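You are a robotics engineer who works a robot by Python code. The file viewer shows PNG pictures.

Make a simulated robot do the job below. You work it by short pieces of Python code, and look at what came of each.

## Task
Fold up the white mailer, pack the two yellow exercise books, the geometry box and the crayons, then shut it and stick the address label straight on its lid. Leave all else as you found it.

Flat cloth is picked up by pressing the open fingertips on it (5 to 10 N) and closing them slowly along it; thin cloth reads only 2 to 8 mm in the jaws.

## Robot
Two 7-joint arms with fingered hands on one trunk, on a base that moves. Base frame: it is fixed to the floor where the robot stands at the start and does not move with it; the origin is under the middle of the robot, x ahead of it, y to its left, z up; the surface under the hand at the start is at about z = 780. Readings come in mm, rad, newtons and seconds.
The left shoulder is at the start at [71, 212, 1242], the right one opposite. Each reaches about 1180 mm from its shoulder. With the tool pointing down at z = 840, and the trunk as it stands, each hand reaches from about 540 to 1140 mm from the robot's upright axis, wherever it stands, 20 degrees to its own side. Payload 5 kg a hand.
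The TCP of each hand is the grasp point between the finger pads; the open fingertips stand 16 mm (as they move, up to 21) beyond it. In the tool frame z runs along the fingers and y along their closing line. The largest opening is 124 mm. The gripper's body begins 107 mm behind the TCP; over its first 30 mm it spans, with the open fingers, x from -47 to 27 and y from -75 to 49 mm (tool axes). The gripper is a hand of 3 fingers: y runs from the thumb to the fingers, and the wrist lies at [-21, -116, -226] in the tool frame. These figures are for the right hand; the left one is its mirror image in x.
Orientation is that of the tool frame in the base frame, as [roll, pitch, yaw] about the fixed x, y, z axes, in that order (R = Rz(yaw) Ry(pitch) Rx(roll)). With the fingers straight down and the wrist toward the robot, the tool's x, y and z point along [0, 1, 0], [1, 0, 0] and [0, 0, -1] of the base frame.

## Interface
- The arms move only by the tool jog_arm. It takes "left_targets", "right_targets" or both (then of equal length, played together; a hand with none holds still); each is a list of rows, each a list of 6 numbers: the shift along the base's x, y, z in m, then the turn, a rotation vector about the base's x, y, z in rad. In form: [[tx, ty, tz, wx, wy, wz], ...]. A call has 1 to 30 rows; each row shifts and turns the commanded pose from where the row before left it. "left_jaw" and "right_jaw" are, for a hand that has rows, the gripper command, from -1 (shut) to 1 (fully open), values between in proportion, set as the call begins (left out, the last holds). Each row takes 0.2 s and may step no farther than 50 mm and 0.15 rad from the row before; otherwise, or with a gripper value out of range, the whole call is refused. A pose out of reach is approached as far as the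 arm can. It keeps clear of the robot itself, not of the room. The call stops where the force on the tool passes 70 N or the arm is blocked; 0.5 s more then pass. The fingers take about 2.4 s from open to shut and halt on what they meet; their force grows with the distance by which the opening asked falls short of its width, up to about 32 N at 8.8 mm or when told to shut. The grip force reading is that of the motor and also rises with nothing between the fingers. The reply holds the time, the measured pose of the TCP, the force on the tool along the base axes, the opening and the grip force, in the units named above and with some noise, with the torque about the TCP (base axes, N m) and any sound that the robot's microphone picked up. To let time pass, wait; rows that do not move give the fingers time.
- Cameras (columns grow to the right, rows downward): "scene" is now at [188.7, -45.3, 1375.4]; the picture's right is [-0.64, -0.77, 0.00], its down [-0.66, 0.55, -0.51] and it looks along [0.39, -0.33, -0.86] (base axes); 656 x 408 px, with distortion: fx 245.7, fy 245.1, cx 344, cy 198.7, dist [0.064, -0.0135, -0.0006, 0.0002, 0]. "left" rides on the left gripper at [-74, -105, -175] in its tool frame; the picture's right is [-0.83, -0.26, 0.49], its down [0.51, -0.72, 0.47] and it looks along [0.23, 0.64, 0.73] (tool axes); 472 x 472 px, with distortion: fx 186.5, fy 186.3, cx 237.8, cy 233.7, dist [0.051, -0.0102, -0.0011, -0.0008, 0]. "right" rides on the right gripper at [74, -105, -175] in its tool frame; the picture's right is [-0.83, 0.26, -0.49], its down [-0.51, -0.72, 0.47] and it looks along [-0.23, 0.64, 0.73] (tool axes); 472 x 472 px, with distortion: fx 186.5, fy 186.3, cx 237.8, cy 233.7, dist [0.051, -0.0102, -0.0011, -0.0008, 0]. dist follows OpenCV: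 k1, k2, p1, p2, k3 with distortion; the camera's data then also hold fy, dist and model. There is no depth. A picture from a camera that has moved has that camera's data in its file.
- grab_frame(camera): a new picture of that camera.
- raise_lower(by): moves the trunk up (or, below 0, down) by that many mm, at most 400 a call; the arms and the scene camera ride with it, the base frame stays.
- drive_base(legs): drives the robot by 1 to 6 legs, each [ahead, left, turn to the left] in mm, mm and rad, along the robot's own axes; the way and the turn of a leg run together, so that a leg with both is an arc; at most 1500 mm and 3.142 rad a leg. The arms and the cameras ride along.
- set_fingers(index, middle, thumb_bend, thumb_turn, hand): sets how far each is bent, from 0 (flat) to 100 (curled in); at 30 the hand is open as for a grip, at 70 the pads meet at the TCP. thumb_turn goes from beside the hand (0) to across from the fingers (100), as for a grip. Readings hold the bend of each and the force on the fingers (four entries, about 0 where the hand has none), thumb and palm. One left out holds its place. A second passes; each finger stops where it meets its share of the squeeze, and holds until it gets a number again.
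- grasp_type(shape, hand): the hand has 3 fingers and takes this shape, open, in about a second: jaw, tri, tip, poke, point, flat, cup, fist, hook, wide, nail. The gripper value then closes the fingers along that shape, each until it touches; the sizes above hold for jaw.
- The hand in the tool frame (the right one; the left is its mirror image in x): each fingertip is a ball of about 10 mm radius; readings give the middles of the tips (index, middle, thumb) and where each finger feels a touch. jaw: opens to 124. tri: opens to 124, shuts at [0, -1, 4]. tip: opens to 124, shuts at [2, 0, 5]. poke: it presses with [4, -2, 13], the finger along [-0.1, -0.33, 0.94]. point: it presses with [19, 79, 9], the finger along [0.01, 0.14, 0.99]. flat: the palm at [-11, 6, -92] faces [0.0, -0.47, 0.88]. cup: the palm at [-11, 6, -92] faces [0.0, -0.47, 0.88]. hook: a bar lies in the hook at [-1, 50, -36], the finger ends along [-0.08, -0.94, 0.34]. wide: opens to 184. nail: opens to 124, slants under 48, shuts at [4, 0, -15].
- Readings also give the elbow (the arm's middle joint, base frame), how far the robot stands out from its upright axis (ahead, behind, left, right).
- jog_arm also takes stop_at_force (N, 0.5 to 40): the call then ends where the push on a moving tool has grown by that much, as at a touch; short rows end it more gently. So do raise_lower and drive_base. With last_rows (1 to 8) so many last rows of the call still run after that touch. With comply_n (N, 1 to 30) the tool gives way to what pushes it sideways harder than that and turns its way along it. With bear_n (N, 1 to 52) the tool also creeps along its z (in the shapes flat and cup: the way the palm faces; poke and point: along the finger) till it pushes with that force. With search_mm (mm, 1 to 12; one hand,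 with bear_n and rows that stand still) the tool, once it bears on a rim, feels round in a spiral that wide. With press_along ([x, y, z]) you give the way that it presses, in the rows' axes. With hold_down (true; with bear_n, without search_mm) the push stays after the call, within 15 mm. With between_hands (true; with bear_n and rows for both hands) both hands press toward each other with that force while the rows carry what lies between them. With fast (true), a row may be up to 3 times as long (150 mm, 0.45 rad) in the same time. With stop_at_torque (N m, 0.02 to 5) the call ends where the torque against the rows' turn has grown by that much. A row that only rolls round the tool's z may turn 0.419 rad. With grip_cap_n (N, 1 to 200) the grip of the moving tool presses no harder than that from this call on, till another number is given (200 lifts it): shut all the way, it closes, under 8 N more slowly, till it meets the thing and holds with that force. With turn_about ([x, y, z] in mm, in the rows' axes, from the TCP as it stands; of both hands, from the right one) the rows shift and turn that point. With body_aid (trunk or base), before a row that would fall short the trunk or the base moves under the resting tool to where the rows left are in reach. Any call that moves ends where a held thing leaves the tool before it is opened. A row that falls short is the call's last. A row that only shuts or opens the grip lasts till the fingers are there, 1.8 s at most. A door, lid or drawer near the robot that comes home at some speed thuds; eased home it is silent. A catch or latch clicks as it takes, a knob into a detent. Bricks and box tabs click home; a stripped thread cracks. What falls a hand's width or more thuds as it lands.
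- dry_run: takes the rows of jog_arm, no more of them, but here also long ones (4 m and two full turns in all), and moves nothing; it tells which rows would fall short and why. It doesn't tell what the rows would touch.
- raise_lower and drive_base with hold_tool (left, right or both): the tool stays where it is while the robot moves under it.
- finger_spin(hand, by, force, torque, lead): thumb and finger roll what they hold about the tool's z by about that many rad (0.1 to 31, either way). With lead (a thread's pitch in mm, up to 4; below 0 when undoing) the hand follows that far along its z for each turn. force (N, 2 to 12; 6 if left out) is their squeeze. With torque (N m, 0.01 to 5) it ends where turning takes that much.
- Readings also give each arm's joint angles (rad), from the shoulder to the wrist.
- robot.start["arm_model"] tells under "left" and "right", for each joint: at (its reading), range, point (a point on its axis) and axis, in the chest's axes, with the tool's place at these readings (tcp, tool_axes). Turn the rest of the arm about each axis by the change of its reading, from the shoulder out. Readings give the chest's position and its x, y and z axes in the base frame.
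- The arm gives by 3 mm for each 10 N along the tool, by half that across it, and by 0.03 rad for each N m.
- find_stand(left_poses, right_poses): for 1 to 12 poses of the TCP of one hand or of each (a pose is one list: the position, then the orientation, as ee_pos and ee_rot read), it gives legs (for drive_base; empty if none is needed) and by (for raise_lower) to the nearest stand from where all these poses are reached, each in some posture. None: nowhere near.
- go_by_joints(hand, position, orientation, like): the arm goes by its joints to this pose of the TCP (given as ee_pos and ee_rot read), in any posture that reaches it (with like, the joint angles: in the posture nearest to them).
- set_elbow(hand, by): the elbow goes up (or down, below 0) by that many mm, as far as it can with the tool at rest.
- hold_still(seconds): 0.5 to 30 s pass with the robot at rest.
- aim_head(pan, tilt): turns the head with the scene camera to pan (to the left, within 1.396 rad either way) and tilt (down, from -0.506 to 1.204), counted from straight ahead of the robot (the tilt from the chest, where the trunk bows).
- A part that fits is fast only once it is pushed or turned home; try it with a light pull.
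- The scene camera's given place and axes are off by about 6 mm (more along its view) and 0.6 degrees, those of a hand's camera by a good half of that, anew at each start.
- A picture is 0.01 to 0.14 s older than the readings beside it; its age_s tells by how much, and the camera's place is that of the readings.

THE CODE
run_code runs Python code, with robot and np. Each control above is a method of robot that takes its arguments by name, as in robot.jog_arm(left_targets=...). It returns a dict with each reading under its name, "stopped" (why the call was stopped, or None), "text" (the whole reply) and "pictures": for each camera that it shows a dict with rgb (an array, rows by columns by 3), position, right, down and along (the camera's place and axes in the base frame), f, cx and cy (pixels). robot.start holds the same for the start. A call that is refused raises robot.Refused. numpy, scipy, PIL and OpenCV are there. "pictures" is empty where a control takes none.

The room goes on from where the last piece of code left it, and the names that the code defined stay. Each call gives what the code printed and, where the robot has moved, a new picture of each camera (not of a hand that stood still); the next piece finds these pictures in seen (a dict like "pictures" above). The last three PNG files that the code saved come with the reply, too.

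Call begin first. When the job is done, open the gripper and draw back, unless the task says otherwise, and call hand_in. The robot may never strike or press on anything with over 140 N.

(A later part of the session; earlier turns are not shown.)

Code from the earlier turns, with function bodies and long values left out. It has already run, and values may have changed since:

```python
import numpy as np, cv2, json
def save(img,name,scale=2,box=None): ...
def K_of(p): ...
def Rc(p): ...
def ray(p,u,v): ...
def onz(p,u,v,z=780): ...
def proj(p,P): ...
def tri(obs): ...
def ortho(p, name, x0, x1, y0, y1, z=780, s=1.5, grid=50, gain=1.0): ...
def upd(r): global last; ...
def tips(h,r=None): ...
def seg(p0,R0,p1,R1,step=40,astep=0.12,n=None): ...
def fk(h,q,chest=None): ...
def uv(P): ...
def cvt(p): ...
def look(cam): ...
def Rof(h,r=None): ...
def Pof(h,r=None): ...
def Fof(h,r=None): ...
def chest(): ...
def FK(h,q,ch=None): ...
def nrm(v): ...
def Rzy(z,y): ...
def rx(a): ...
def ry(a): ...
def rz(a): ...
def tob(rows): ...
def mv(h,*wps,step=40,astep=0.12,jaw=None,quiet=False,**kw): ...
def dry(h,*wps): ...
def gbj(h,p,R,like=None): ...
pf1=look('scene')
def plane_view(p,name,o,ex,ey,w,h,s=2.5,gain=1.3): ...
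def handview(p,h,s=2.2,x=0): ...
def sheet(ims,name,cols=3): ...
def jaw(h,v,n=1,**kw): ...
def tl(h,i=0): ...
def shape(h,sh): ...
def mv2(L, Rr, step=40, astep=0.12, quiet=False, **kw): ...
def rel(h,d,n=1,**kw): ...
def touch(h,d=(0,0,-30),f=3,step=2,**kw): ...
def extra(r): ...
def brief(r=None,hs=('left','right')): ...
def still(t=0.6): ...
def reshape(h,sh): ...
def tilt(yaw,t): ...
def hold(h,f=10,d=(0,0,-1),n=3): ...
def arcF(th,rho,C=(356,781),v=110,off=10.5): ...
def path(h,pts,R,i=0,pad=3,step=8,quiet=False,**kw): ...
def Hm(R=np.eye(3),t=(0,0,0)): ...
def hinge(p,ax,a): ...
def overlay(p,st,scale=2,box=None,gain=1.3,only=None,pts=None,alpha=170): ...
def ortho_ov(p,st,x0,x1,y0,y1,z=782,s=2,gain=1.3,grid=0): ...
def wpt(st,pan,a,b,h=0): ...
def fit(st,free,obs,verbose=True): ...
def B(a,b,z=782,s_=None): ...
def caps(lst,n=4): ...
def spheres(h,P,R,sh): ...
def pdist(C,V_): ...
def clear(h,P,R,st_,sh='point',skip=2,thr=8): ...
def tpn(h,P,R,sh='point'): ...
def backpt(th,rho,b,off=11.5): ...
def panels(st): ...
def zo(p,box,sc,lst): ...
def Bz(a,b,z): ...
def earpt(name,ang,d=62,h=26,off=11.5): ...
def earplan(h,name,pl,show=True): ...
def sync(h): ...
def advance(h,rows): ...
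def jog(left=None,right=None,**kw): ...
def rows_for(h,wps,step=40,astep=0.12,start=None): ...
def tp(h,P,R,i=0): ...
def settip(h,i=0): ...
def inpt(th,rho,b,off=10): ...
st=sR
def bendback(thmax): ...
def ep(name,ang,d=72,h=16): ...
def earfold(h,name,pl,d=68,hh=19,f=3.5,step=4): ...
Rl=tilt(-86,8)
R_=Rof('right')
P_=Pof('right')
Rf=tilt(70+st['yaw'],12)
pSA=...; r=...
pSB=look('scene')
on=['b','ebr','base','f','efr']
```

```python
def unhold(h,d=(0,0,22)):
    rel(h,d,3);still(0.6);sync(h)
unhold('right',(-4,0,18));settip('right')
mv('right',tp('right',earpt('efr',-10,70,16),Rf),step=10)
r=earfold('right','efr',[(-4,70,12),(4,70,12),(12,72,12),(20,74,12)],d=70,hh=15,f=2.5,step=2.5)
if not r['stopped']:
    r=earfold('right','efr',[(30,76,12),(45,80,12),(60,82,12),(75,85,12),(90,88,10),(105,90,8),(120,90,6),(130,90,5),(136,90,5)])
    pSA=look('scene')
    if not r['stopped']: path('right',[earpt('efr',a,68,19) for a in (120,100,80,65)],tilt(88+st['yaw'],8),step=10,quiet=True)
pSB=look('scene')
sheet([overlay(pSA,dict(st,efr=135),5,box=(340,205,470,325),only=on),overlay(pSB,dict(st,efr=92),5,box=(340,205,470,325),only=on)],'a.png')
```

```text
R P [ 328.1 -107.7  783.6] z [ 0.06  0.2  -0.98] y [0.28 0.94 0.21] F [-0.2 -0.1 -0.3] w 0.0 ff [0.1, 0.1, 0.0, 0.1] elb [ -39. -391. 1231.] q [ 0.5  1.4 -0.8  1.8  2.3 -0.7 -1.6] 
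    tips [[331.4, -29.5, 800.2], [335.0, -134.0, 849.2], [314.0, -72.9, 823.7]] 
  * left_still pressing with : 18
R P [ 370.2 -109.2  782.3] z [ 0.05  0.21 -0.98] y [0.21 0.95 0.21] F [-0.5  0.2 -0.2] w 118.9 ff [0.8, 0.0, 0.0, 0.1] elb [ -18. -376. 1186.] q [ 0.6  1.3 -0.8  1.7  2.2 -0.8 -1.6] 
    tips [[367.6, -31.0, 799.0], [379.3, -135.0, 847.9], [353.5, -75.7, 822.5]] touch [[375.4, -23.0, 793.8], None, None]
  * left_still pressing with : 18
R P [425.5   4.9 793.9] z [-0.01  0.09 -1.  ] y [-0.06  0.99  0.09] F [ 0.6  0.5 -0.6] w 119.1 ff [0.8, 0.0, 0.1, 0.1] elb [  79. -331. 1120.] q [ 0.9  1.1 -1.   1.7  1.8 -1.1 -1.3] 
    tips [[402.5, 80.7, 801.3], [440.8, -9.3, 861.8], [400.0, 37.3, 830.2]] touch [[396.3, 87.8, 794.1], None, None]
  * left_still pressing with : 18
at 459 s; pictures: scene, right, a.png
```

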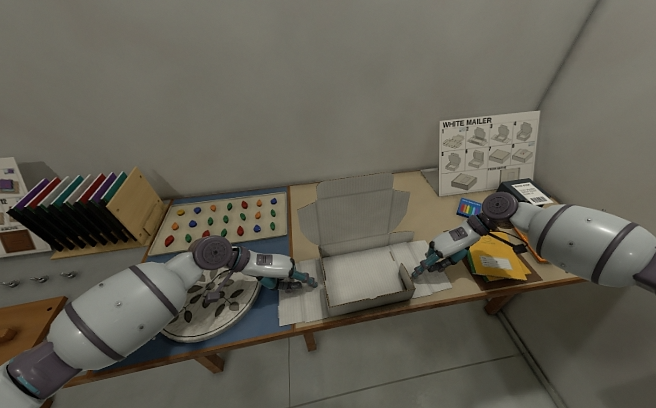

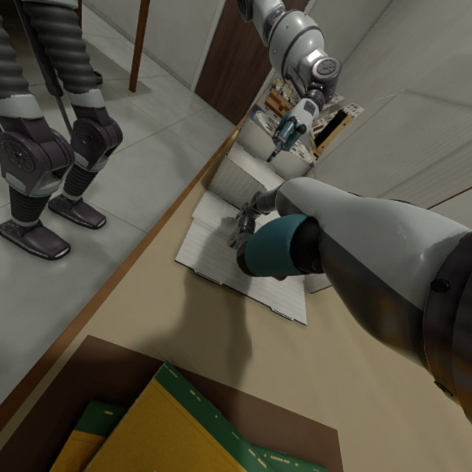

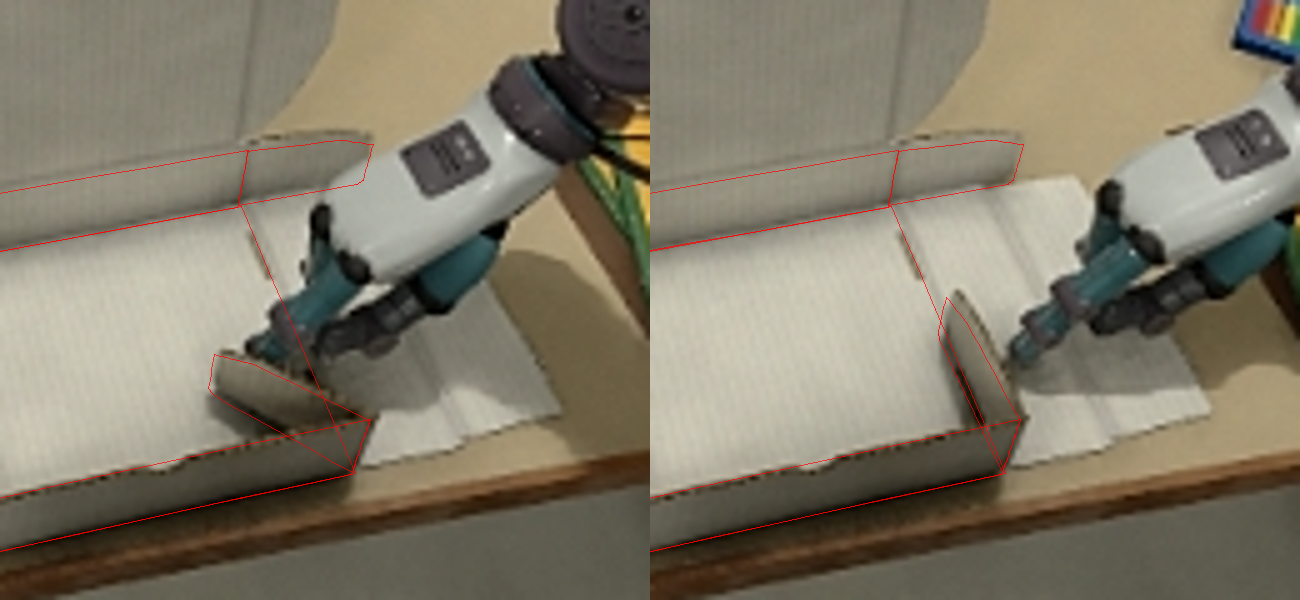

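```python
r=earfold('right','efr',[(90,88,10),(105,90,8),(120,90,6),(132,90,5),(141,90,5)],step=6)
path('right',[earpt('efr',a,68,19) for a in (120,100,80,65)],tilt(88+st['yaw'],8),step=10,quiet=True)
st['efr']=91
Rb=tilt(102+st['yaw'],14)
w=[tp('right',B(-10,-225,880),Rb),tp('right',B(125,-215,880),Rb),tp('right',earpt('ebr',-12,70,16),Rb)]
for P,R in w: print(clear('right',P,R,st,skip=0))
mv('right',*w,step=20)
r=earfold('right','ebr',[(-4,102,14),(4,102,14),(12,102,14),(20,100,14)],d=70,hh=15,f=2.5,step=2.5)
if not r['stopped']:
    r=earfold('right','ebr',[(30,98,15),(45,92,15),(60,84,15),(75,78,15),(90,74,15),(105,72,15),(120,72,15),(130,72,15),(138,72,15)])
    if not r['stopped']: path('right',[earpt('ebr',a,68,19) for a in (120,100,80,65)]+[B(20,-200,850)],tilt(72+st['yaw'],15),step=10,quiet=True)
st['ebr']=92
pS=look('scene');pR=look('right')
overlay(pS,st,6,box=(265,165,470,340)).save('a.png')
```

```text
R P [423.5   9.4 794.3] z [-0.01  0.09 -1.  ] y [-0.06  0.99  0.09] F [ 0.7 -0.9 -0.4] w 0.0 ff [0.9, 0.1, 0.1, 0.0] elb [  74. -330. 1120.] q [ 0.9  1.1 -0.9  1.7  1.8 -1.1 -1.3] 
    tips [[400.7, 85.3, 801.5], [438.8, -4.7, 862.2], [398.1, 41.9, 830.6]] touch [[393.8, 92.8, 793.1], None, None]
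  * left_still pressing with : 18
{}
{}
{'table': (7, 0)}
R P [608.  -83.7 780.9] z [-0.06  0.24 -0.97] y [-0.26  0.93  0.25] F [ 1.2  0.2 -0.8] w 0.0 ff [0.0, 0.0, 0.0, 0.1] elb [ 252. -187. 1096.] q [ 1.2  0.6 -0.9  0.7  1.9 -1.6 -2. ] 
    tips [[569.5, -16.4, 799.9], [628.5, -104.5, 845.7], [577.9, -63.2, 822.0]] 
  * left_still pressing with : 18
R P [567.3 -89.2 778.3] z [-0.05  0.23 -0.97] y [-0.22  0.95  0.24] F [ 0.1 -0.7  0.1] w 119.1 ff [0.8, 0.0, 0.1, 0.1] elb [ 199. -234. 1088.] q [ 1.1  0.8 -0.9  0.9  2.  -1.6 -1.9] 
    tips [[531.6, -21.3, 796.5], [586.8, -110.4, 843.3], [537.8, -67.3, 819.2]] touch [[524.1, -15.6, 801.4], None, None]
  * left_still pressing with : 18
R P [481.4  10.1 781.7] z [ 0.06  0.26 -0.96] y [0.24 0.94 0.26] F [-1.3 -2.4  0.7] w 118.9 ff [2.5, 0.0, 0.0, 0.1] elb [  66. -319. 1093.] q [ 0.8  1.  -0.8  1.6  2.  -0.9 -1.3] 
    tips [[481.0, 85.7, 802.4], [489.1, -19.4, 845.9], [465.4, 42.0, 823.5]] touch [[488.5, 95.0, 796.9], None, None]
  * left_still pressing with : 18
at 489 s; pictures: scene, right, a.png
```

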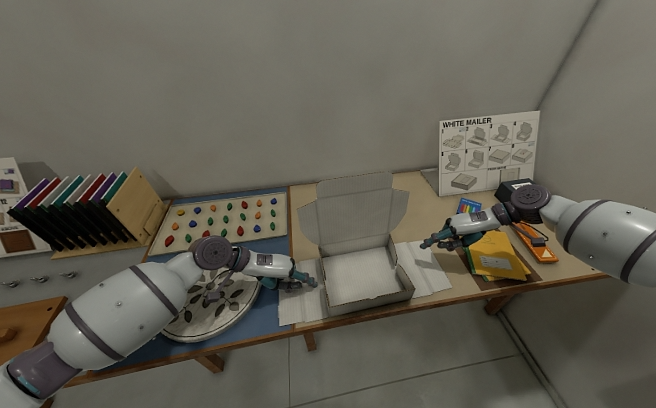

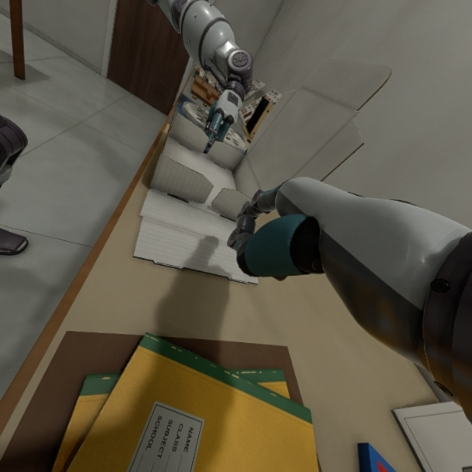

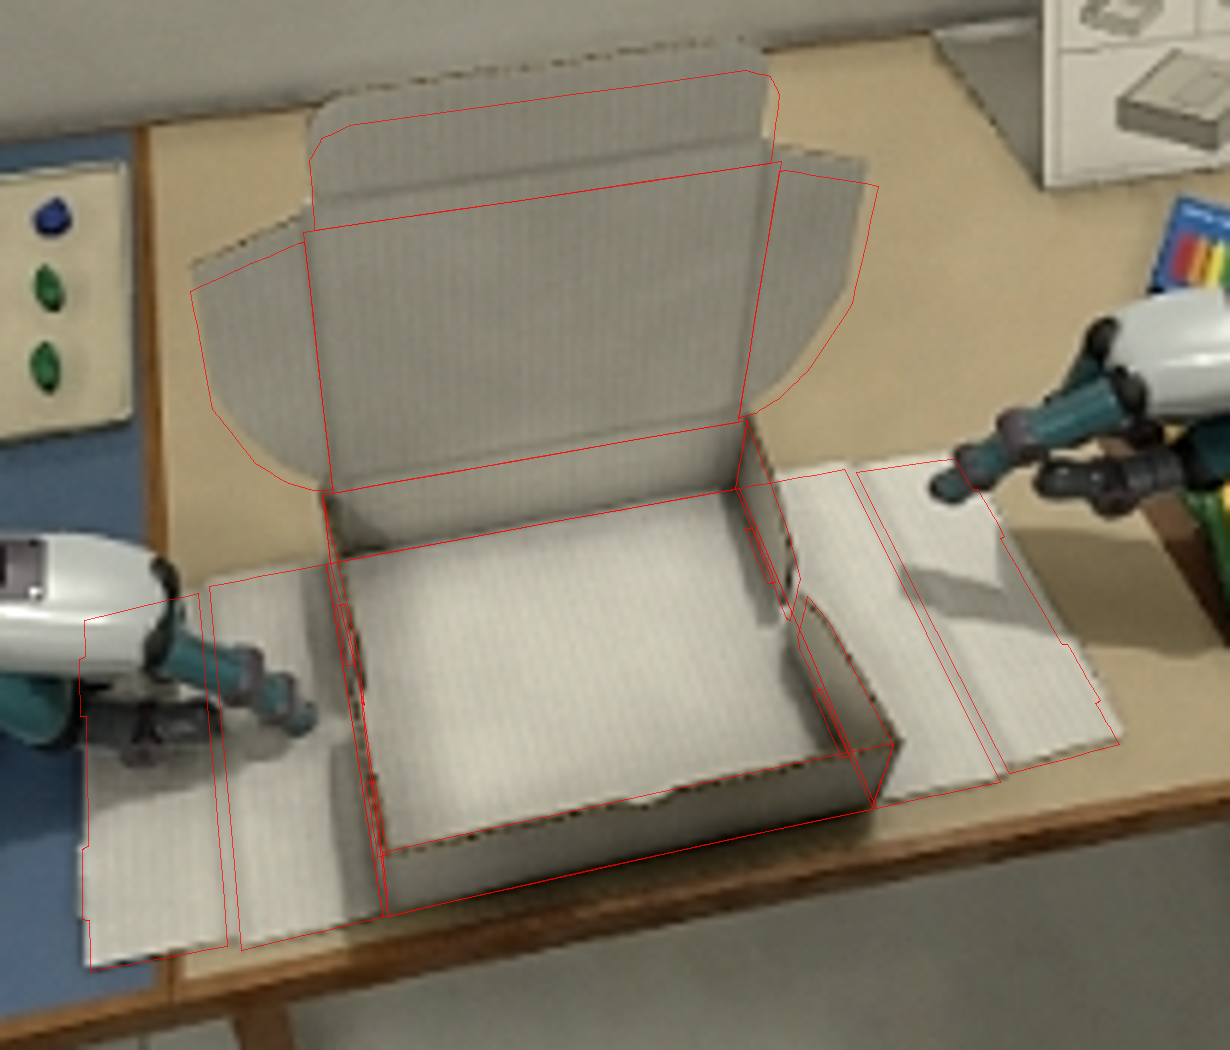

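```python
mv('right',tp('right',B(60,-190,860),tilt(60,30)),quiet=True)
pR=look('right')
save(pR['rgb'],'a.png',5,(60,90,330,330))
overlay(pR,dict(st,b=85),5,box=(60,90,330,330),alpha=120).save('b.png')
```

```text
at 490 s; pictures: scene, right, left, a.png, b.png
```

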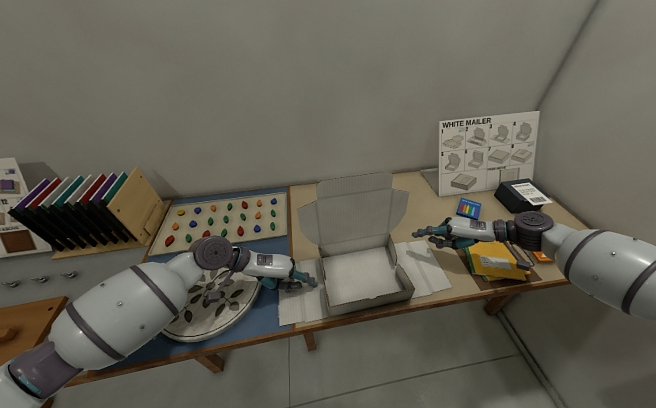

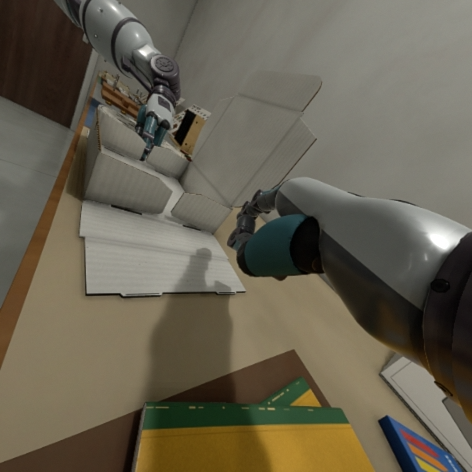

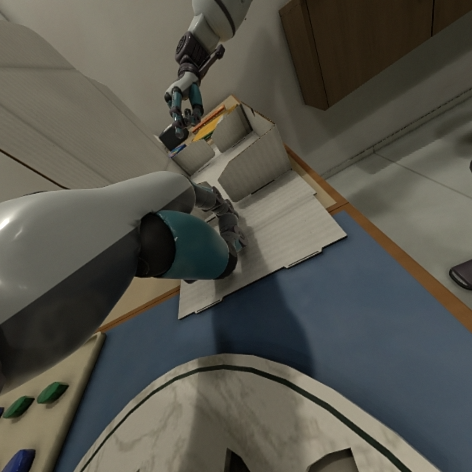

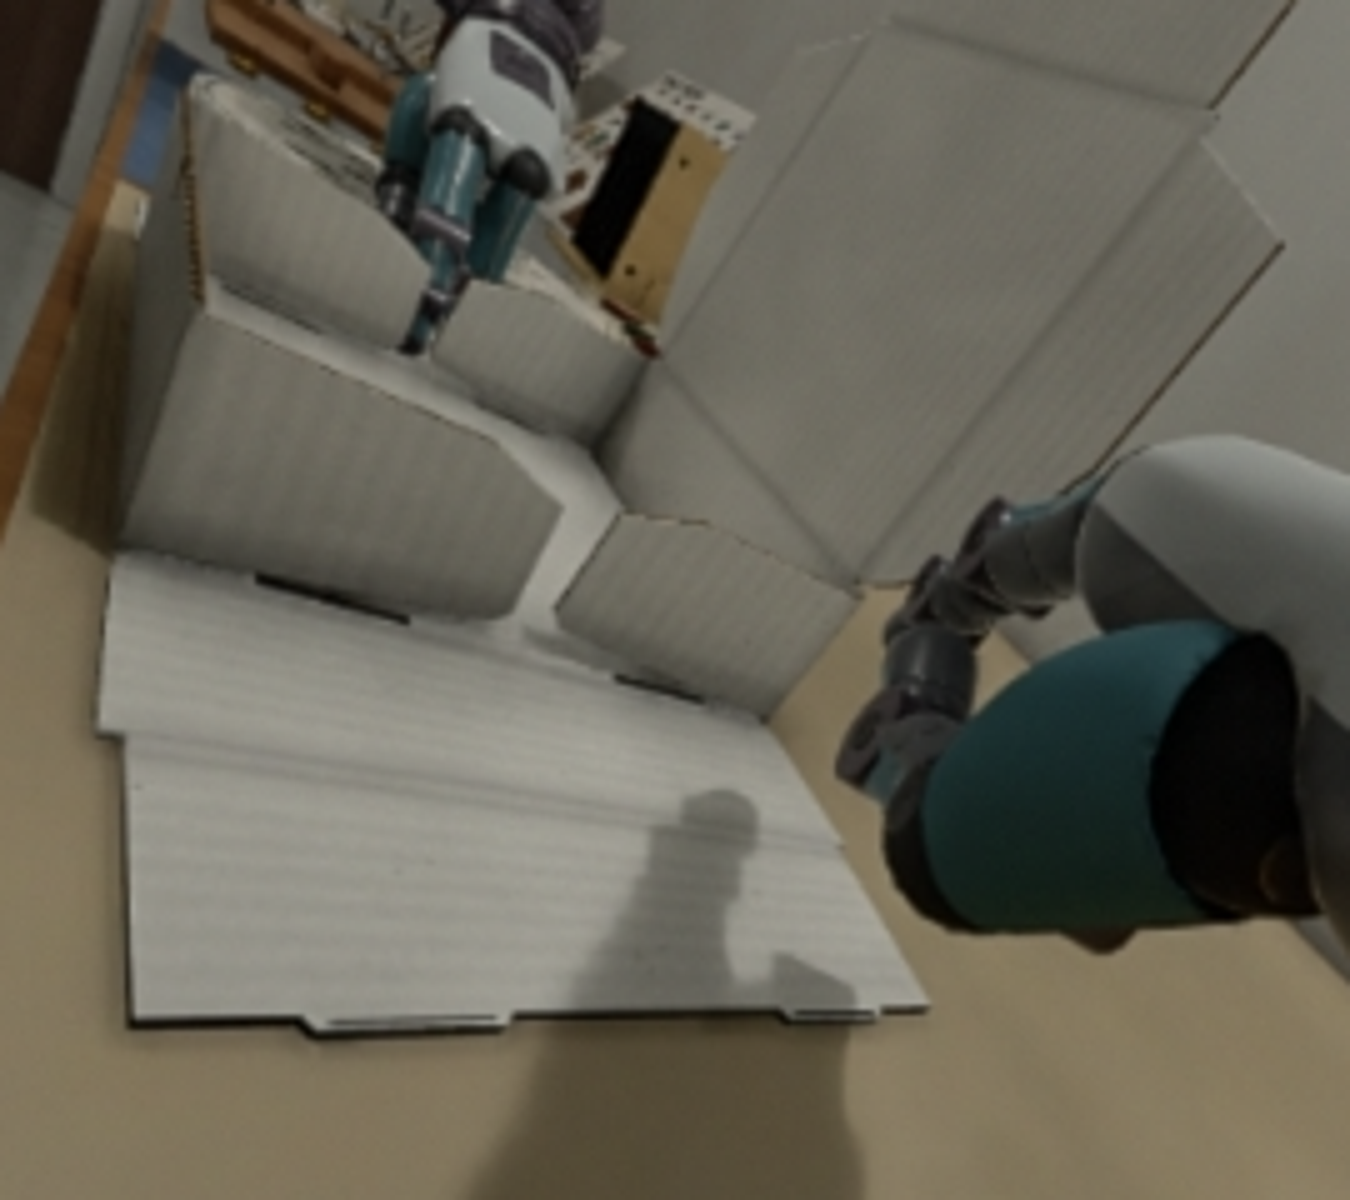

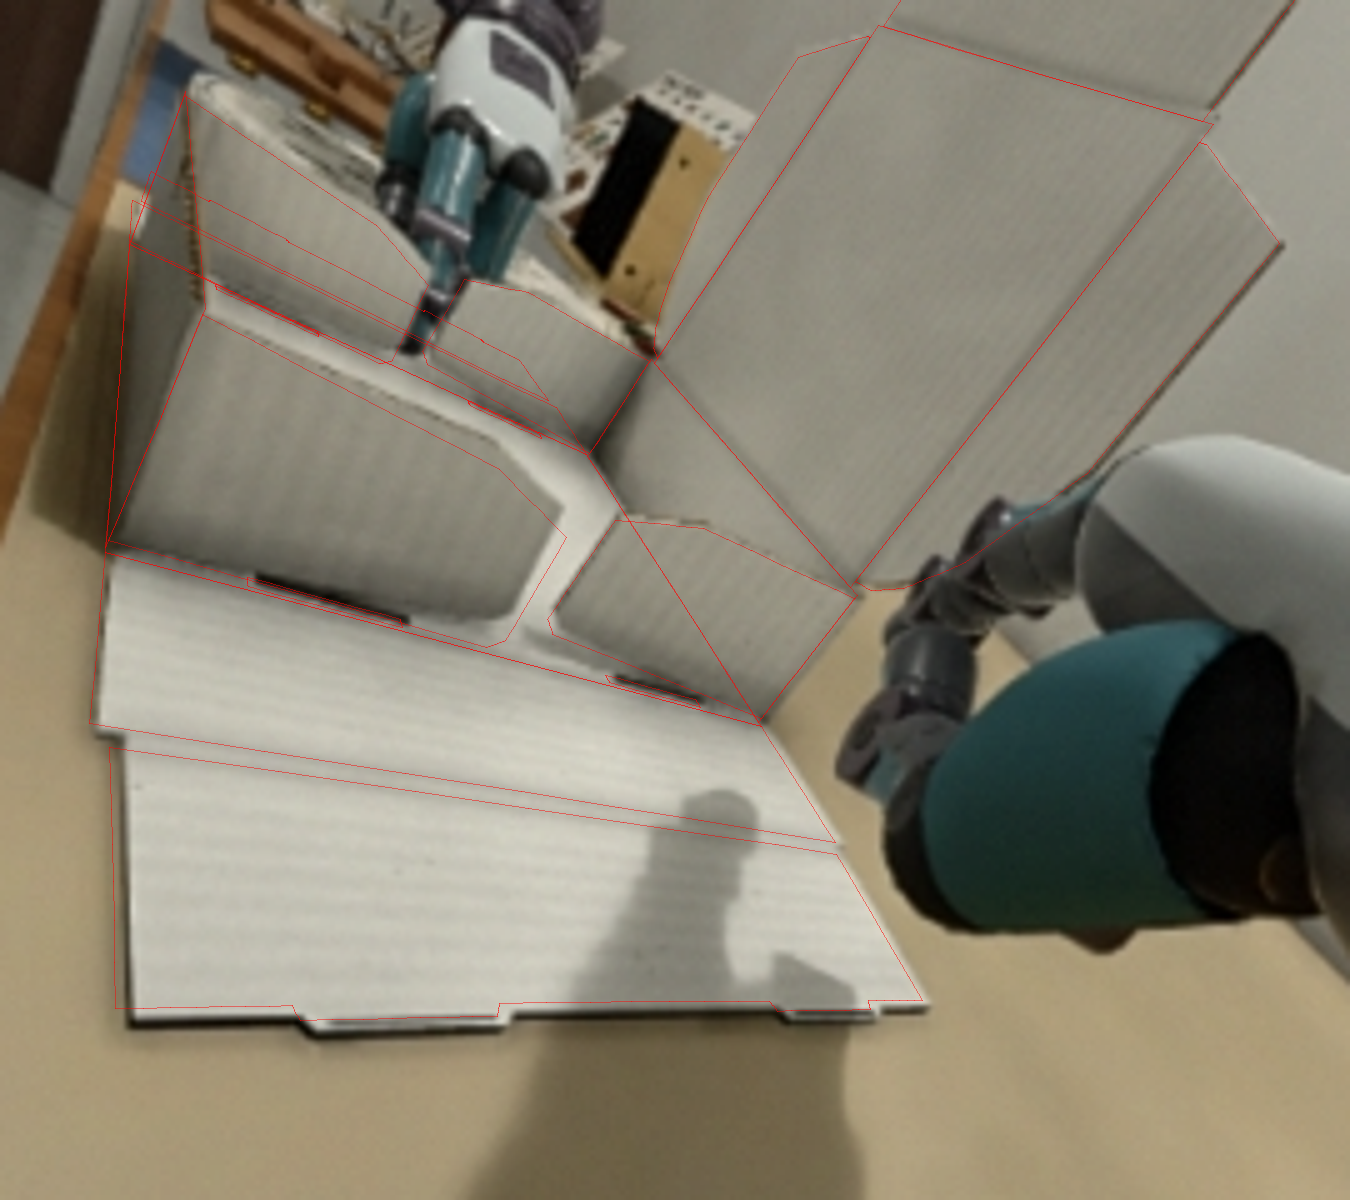

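```python
st.update(u=437.5,v=160,b=85,f=87,efr=93,ebr=93)
unhold('left');settip('left')
Rq=tilt(-102+st['yaw'],0)
for P in (B(0,150,880),B(-70,-10,880),B(-80,-10,797)): print(clear('left',*tp('left',P,Rq),st))
mv('right',tp('right',B(0,-260,900),tilt(50,25)),quiet=True)
mv('left',tp('left',B(0,160,885),tilt(-90,5)),tp('left',B(-60,-10,885),Rq),tp('left',B(-70,-10,798),Rq),step=20,quiet=True)
P1=B(-70,-10,798)+[-70,0,0]
path('left',[P1],Rq,step=5,stop_at_force=3,pad=0)
path('left',[P1+[30,0,5]],Rq,quiet=True)
r=upd(robot.drive_base(legs=[[-120,0,0]],hold_tool='both'));sync('left');sync('right');brief(r)
r=upd(robot.aim_head(pan=-1.1,tilt=0.55));pq=look('scene');save(pq['rgb'],'b.png',1.5)
r=upd(robot.aim_head(pan=-0.2,tilt=0.8))
st['u']=383
sheet([overlay(look('right'),st,1.5),overlay(look('scene'),st,4,box=(270,150,450,327))],'a.png')
```

```text
{}
{}
{'f': (5, 2)}
L P [327.9 220.1 796.5] z [ 0. -0. -1.] y [-0.15 -0.99  0.  ] F [ 1.1 -0.5 -0.7] w 118.8 ff [0.4, 0.0, 0.1, 0.1] elb [183. 734. 990.] q [ 1.   0.6 -1.2  2.   1.1 -1.1 -0.6] 
    tips [[296.7, 146.7, 796.5], [343.3, 227.1, 865.4], [299.7, 187.3, 828.0]] 
L P [360.7 220.5 799.7] z [ 0. -0. -1.] y [-0.15 -0.99  0.  ] F [ 0.6  0.2 -0.8] w 118.8 ff [0.0, 0.0, 0.0, 0.0] elb [ 127.  684. 1012.] q [ 1.1  0.5 -1.1  1.6  1.3 -1.2 -0.8] 
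    tips [[329.5, 147.2, 800.5], [376.1, 227.4, 868.6], [332.5, 187.7, 831.2]] 
R P [ 426.2 -166.4  865.1] z [ 0.27  0.33 -0.9 ] y [0.58 0.69 0.43] F [ 0.7  0.3 -0.1] w 118.9 ff [0.0, 0.0, 0.1, 0.1] elb [-112. -359. 1137.] q [ 0.6  1.2 -0.5  1.5  2.3 -0.7 -1.4] 
    tips [[456.8, -100.1, 898.3], [413.3, -204.5, 923.7], [420.7, -136.5, 910.9]]
at 509 s; pictures: scene, right, left, b.png, a.png
```

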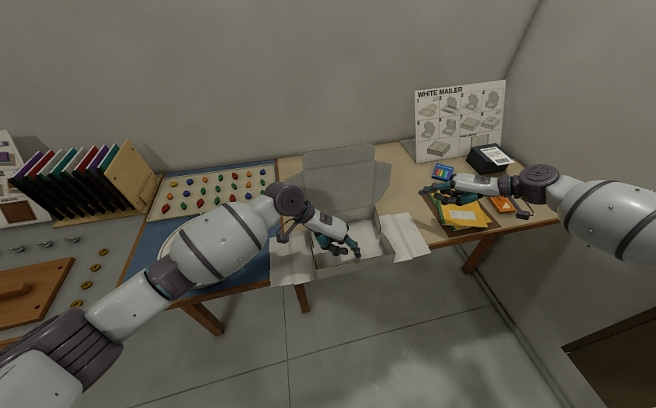

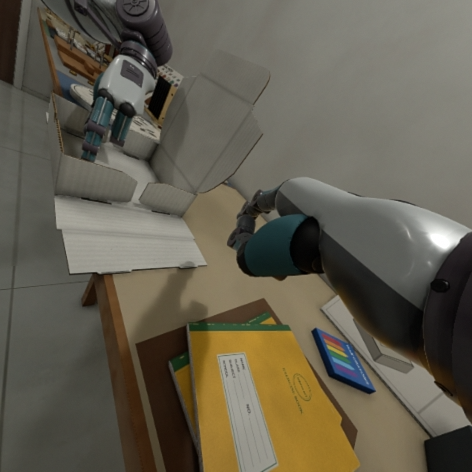

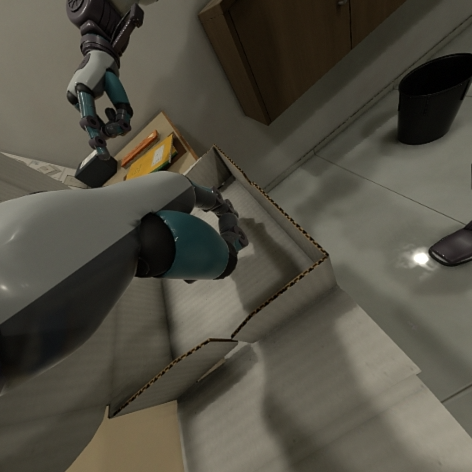

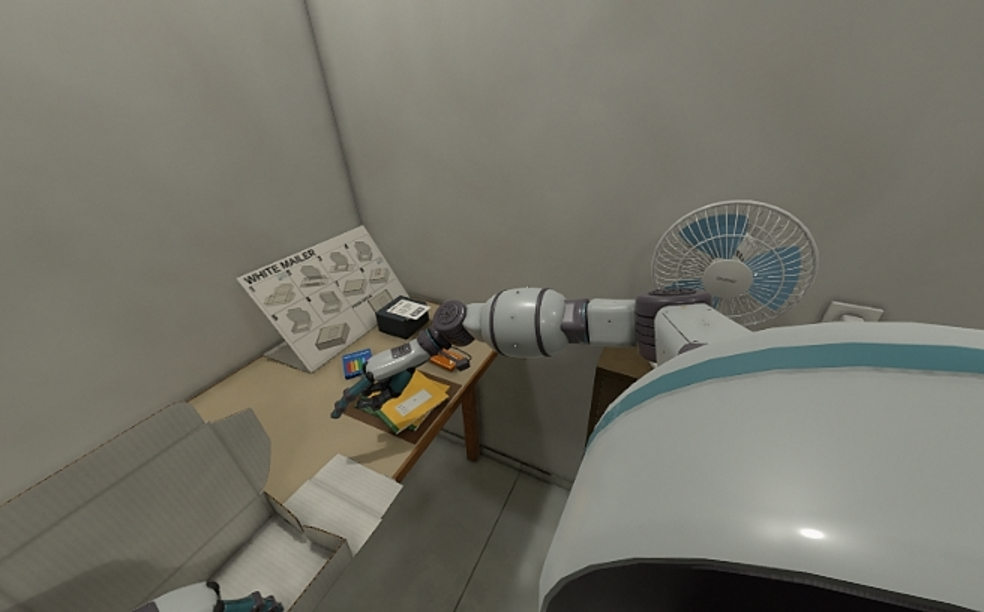

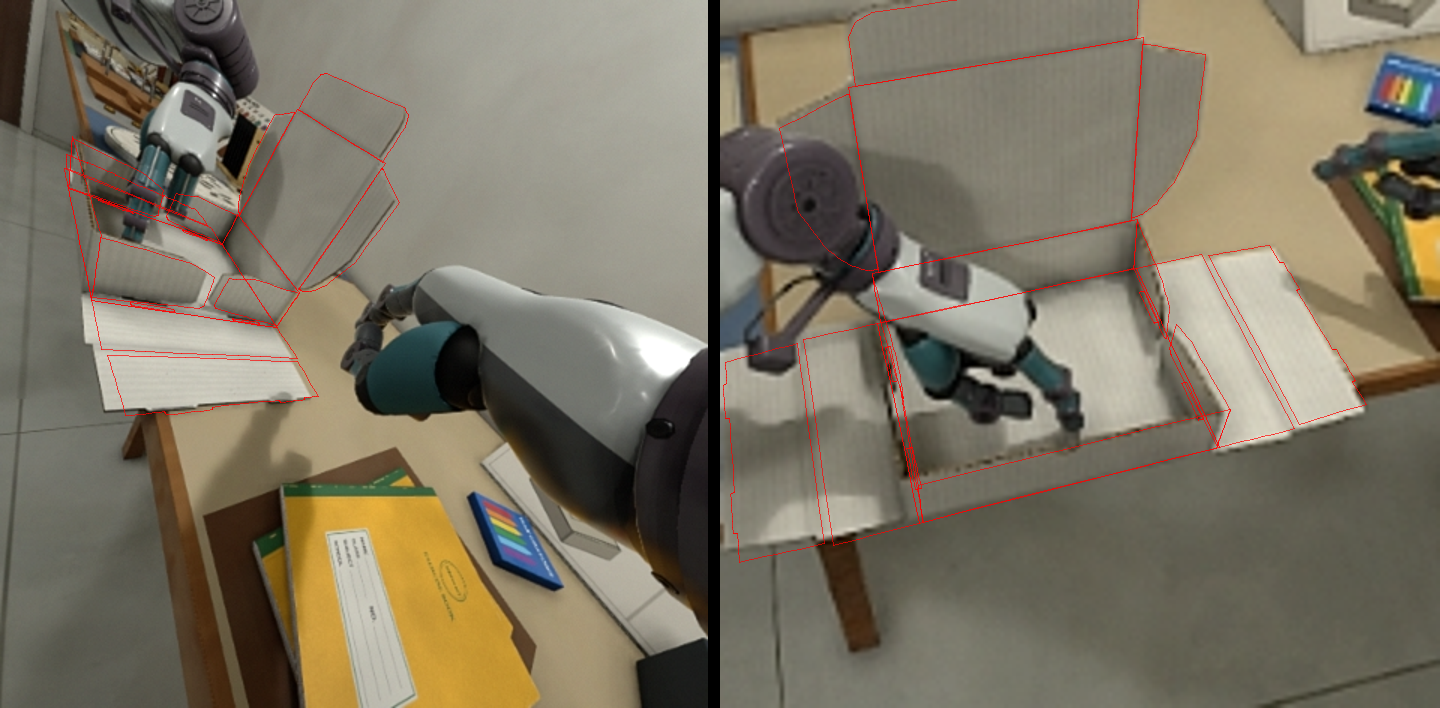

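```python
pS=look('scene');pL=look('left');pR=look('right')
print(tri([(pS,561,348),(pL,198,15),(pq,597/1.5,366/1.5)]))
oR=[(pR,x/1.5,y/1.5,*r_) for x,y,*r_ in [(105,410,'rr',-89,-250),(311,397,'rr',89,-250),(84,342,'sr',-95,-184),(84,294,'sr',-95,-120),(274,324,'sr',95,-120),(395,203,'wr',316.5,-165),(297,290,'b',156.5,-115),(94,232,'f',-156.5,-117.5)]]
oL=[(pL,x,y,*r_) for x,y,*r_ in [(328,255,'f',-156.5,117.5),(215,146,'f',-156.5,-117.5),(419,374,'sl',-95,184),(337,287,'sl',-95,120),(108,417,'b',156.5,117.5),(232,338,'efl',-139,208.5),(239,341,'ebl',139,208.5)]]
oS=zo(pS,(270,150),4,[(1363-720,409,'rr',-89,-250),(1270-720,246,'rr',89,-250),(1215-720,450,'base',-95,-120),(902-720,477,'f',-156.5,117.5),(1205-720,55,'wr',316.5,-165),(1138-720,220,'b',156.5,-115)])
st=fit(st,['u','v','yaw','b','lid','f'],oR+oS);fit(st,['u','v','yaw','b','f'],oL)
sheet([overlay(pR,st,3,box=(40,30,280,290)),overlay(pL,st,1.6)],'a.png')
```

```text
(array([  40.103, -312.355,  921.131]), [124.5, 85.2, 102.1])
{'u': 382.1, 'v': 164.0, 'yaw': 1.4, 'b': 83.1, 'lid': -0.1, 'f': 88.9} res [ 0.  -0.8  0.3 -0.6  2.   0.3 -0.8  0.2 -0.2  1.9  2.  -0.4 -0.1  0.8  0.5 -1.8  0.2  1.9  0.8  1.8 -0.4  1.2  1.   0.9  0.4  0.4 -0.7  0.7]
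{'u': 386.4, 'v': 173.5, 'yaw': 2.4, 'b': 97.3, 'f': 85.8} res [ 2.6  6.  -0.8  5.1 -1.7 -1.1  1.1  4.2 22.4 -0.3  0.5 -0.9 -2.2  0.6]
at 509 s; pictures: a.png
```

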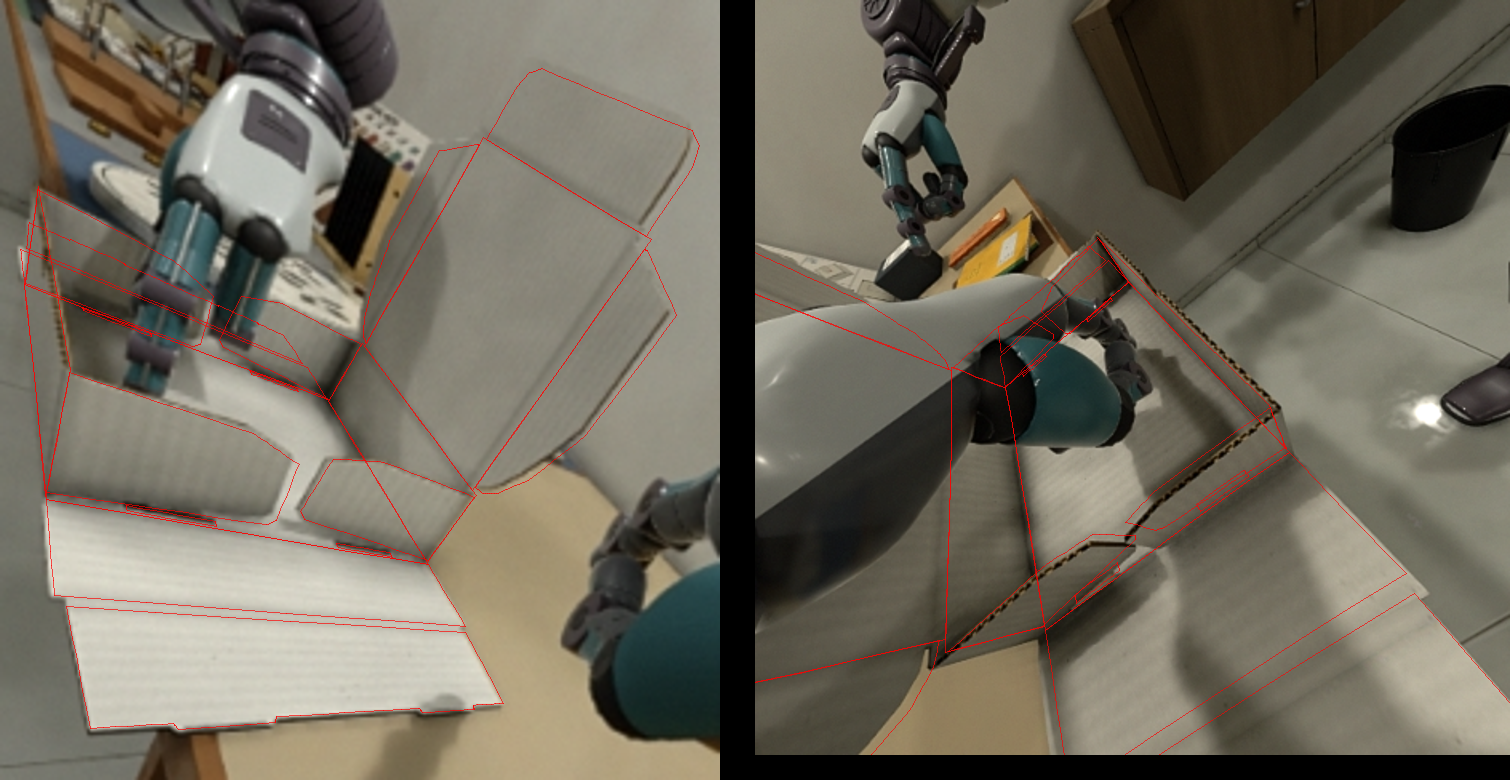

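```python
print(tri([(pS,561,348),(pL,269,124)]),tri([(pL,219,2),(pq,597/1.5,366/1.5)]),tri([(pf1,341,359),(pq,597/1.5,366/1.5)]),tri([(pf1,351,298.5),(pL,198,15)]))
st.update(u=381,v=164,yaw=1.5,b=85,lid=-1,f=88)
def sidept(sb,th,rho,a=-84,off=11.5):
    t=np.radians(th);return B(a,sb*(120+rho*np.cos(t)+off*np.sin(t)),782+rho*np.sin(t)-off*np.cos(t))
Rs_=tilt(15,52)
for th in (0,20,45,70,88):
    P=sidept(-1,th,50,a=-80);print(th,P.round(),clear('right',*tp('right',P,Rs_),dict(st,sr=th),skip=0,thr=5))
dry('right',tp('right',[260,-60,880],Rs_),tp('right',[255,-10,760],Rs_),tp('right',sidept(-1,0,50),Rs_),tp('right',sidept(-1,90,50),Rs_))
```

```text
(array([  20.241, -460.972,  538.16 ]), [5.0, 5.0]) (array([  18.956, -471.839,  905.915]), [2.4, 2.4]) (array([  20.247, -478.854,  901.884]), [1.7, 1.7]) (array([  24.372, -709.457,  902.423]), [3.9, 3.9])
0 [305.  -8. 770.] {'sr': (-2, 3)}
20 [306.  -9. 788.] {'sr': (-1, 3)}
45 [305.  -2. 809.] {'sr': (1, 3)}
70 [305.  14. 825.] {'sr': (2, 0)}
88 [305.  29. 832.] {'sr': (1, 0)}
every row is in reach
at 509 s; pictures: scene
```

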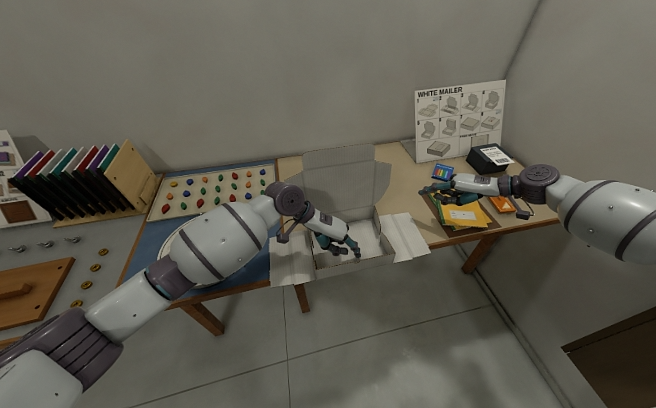

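```python
Rl=tilt(-90+st['yaw'],0)
print(clear('left',*tp('left',B(0,0,790),Rl),st))
mv('left',tp('left',B(0,0,800),Rl),tp('left',B(0,0,794),Rl),step=10,quiet=True)
hold('left',18,n=7)
settip('right')
mv('right',tp('right',[330,-170,880],tilt(30,40)),tp('right',[250,-60,850],Rs_),tp('right',[255,-10,762],Rs_),tp('right',sidept(-1,0,50,a=-81)+[0,0,-8],Rs_),step=25)
r=path('right',[sidept(-1,t,50,a=-81) for t in (0,10,20,30,40,50,60)],Rs_,step=5,stop_at_force=9,pad=0)
brief(hs=('left',))
pS=look('scene');pL=look('left')
sheet([overlay(pS,dict(st,sr=60),5,box=(320,170,460,310),only=['base','sr','rr','f']),overlay(look('right'),dict(st,sr=60),1.5,only=['base','sr','rr','f'])],'a.png')
```

```text
{'base': (5, 2), 'table': (8, 2)}
L P [396.2 241.3 785.5] z [-0.01 -0.04 -1.  ] y [ 0.02 -1.    0.04] F [-0.1  3.9 11.5] w 0.0 ff [16.4, 0.0, 0.0, 0.0] elb [ 118.  692. 1007.] q [ 1.1  0.5 -1.   1.6  1.3 -1.1 -0.8] 
    tips [[378.5, 163.8, 789.9], [410.8, 253.9, 853.8], [374.5, 205.5, 818.8]] touch [[378.7, 160.4, 782.5], None, None]
  * left_still pressing with : 18
R P [262.8 -40.7 702.9] z [ 0.76  0.2  -0.61] y [0.59 0.16 0.79] F [-0.6 -0.3 -0.5] w 118.9 ff [0.8, 0.0, 0.1, 0.1] elb [-383.  -42.  894.] q [-0.2  0.2  0.2  1.8  2.4 -0.5 -2.1] 
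    tips [[303.3, -9.9, 764.0], [208.7, -70.1, 738.3], [253.4, -18.8, 752.4]] touch [[290.8, -14.7, 784.5], None, None]
  * left_still pressing with : 18
R P [262.  -26.5 760.3] z [ 0.76  0.2  -0.62] y [0.6  0.16 0.79] F [ 1.1 -1.8 -1.3] w 0.0 ff [1.9, 0.0, 0.0, 0.0] elb [-401.  -68.  911.] q [-0.2  0.3  0.2  1.9  2.3 -0.4 -2. ] 
    tips [[303.7, 4.4, 821.5], [207.8, -55.7, 795.8], [252.9, -4.7, 809.9]] touch [[289.0, 8.5, 835.9], None, None]
  * left_still pressing with : 18
L P [397.3 240.1 785.7] z [-0.01 -0.05 -1.  ] y [ 0.02 -1.    0.05] F [ 0.   4.  19.5] w 0.1 ff [19.4, 0.0, 0.0, 0.0] elb [ 112.  692. 1008.] q [ 1.1  0.5 -1.   1.6  1.3 -1.1 -0.8] 
    tips [[379.5, 162.4, 790.1], [412.0, 253.3, 853.8], [375.7, 204.6, 819.4]] touch [[379.6, 159.7, 783.1], None, None]
  * left_still pressing with : 18
at 521 s; pictures: scene, right, left, a.png
```

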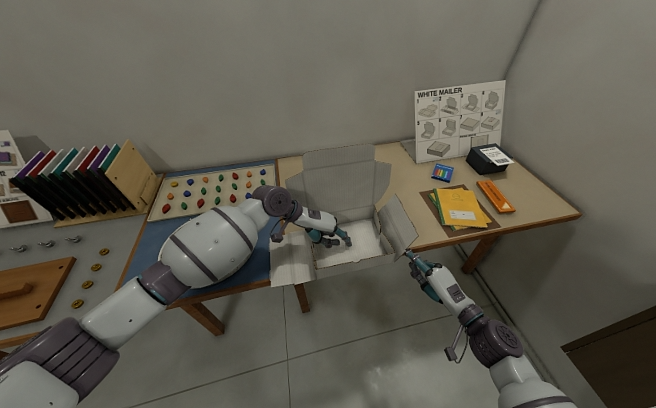

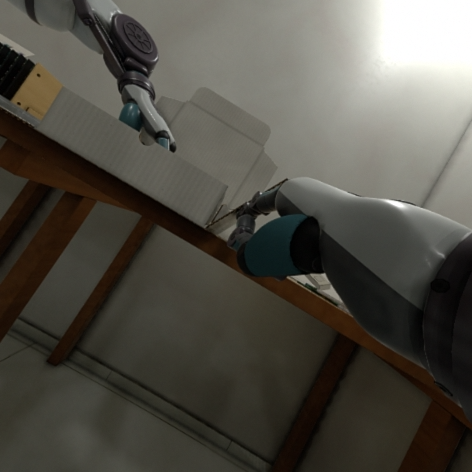

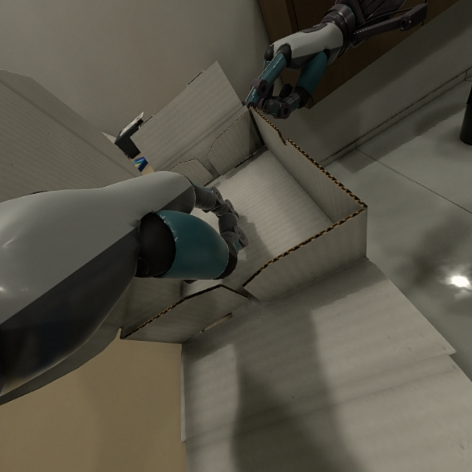

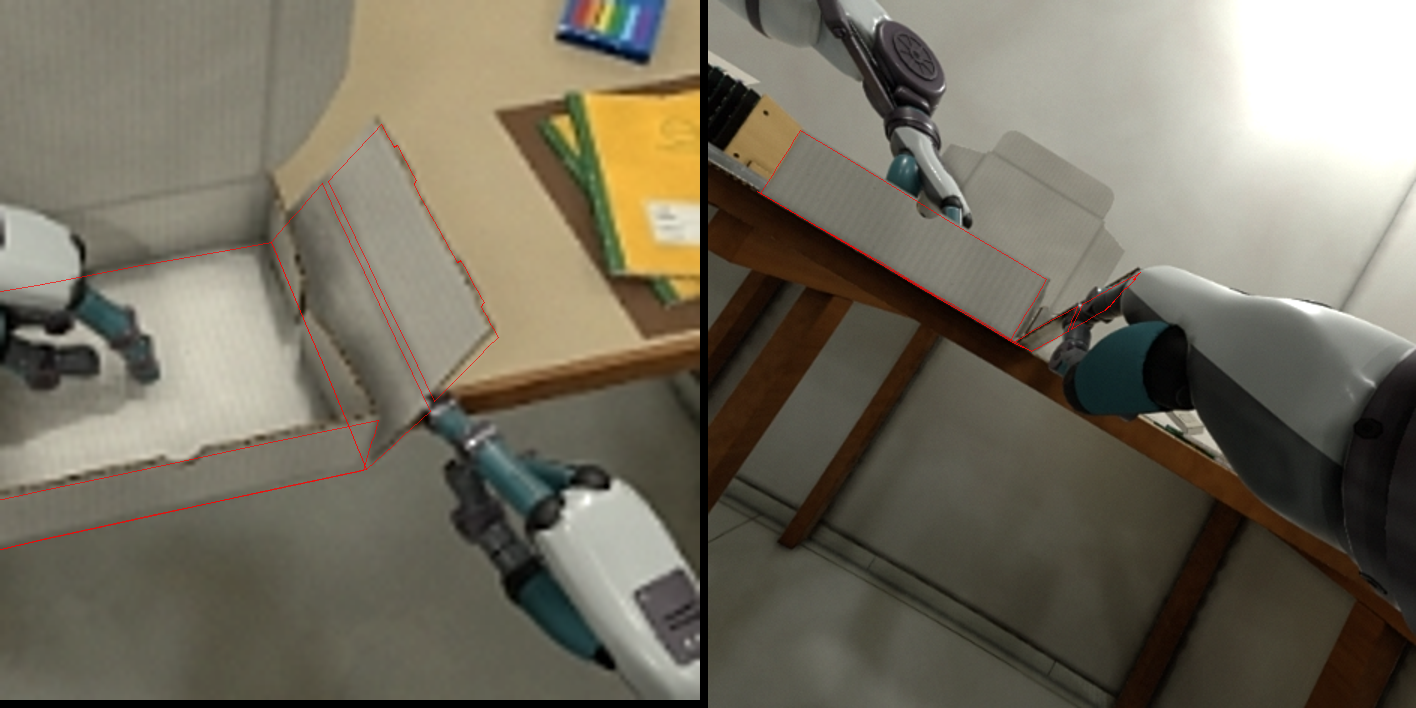

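```python
r=path('right',[sidept(-1,t,50,a=-78) for t in (70,80,86,91)],Rs_,step=3,stop_at_force=6,pad=0)
pLa=look('left');pSa=look('scene')
path('right',[sidept(-1,t,50,a=-78) for t in (75,60,45,30)]+[[265,-30,800]],Rs_,step=8,quiet=True)
pS=look('scene')
on=['base','sr','rr','f']
sheet([overlay(pSa,dict(st,sr=90),4,box=(320,170,460,310),only=on),overlay(pLa,dict(st,sr=90),2.5,box=(90,20,330,244),only=on),overlay(pS,dict(st,sr=55),4,box=(320,170,460,310),only=on)],'a.png')
```

```text
R P [263.9  -2.3 772.1] z [ 0.76  0.2  -0.62] y [0.6  0.15 0.79] F [ 0.  -1.8 -2.1] w 119.0 ff [2.2, 0.0, 0.1, 0.0] elb [-402.  -70.  909.] q [-0.2  0.3  0.1  2.   2.3 -0.3 -2. ] 
    tips [[305.4, 28.2, 833.2], [209.7, -31.5, 807.6], [254.8, 19.4, 821.7]] touch [[309.8, 36.1, 833.2], None, None]
  * left_still pressing with : 18
at 528 s; pictures: scene, right, left, a.png
```

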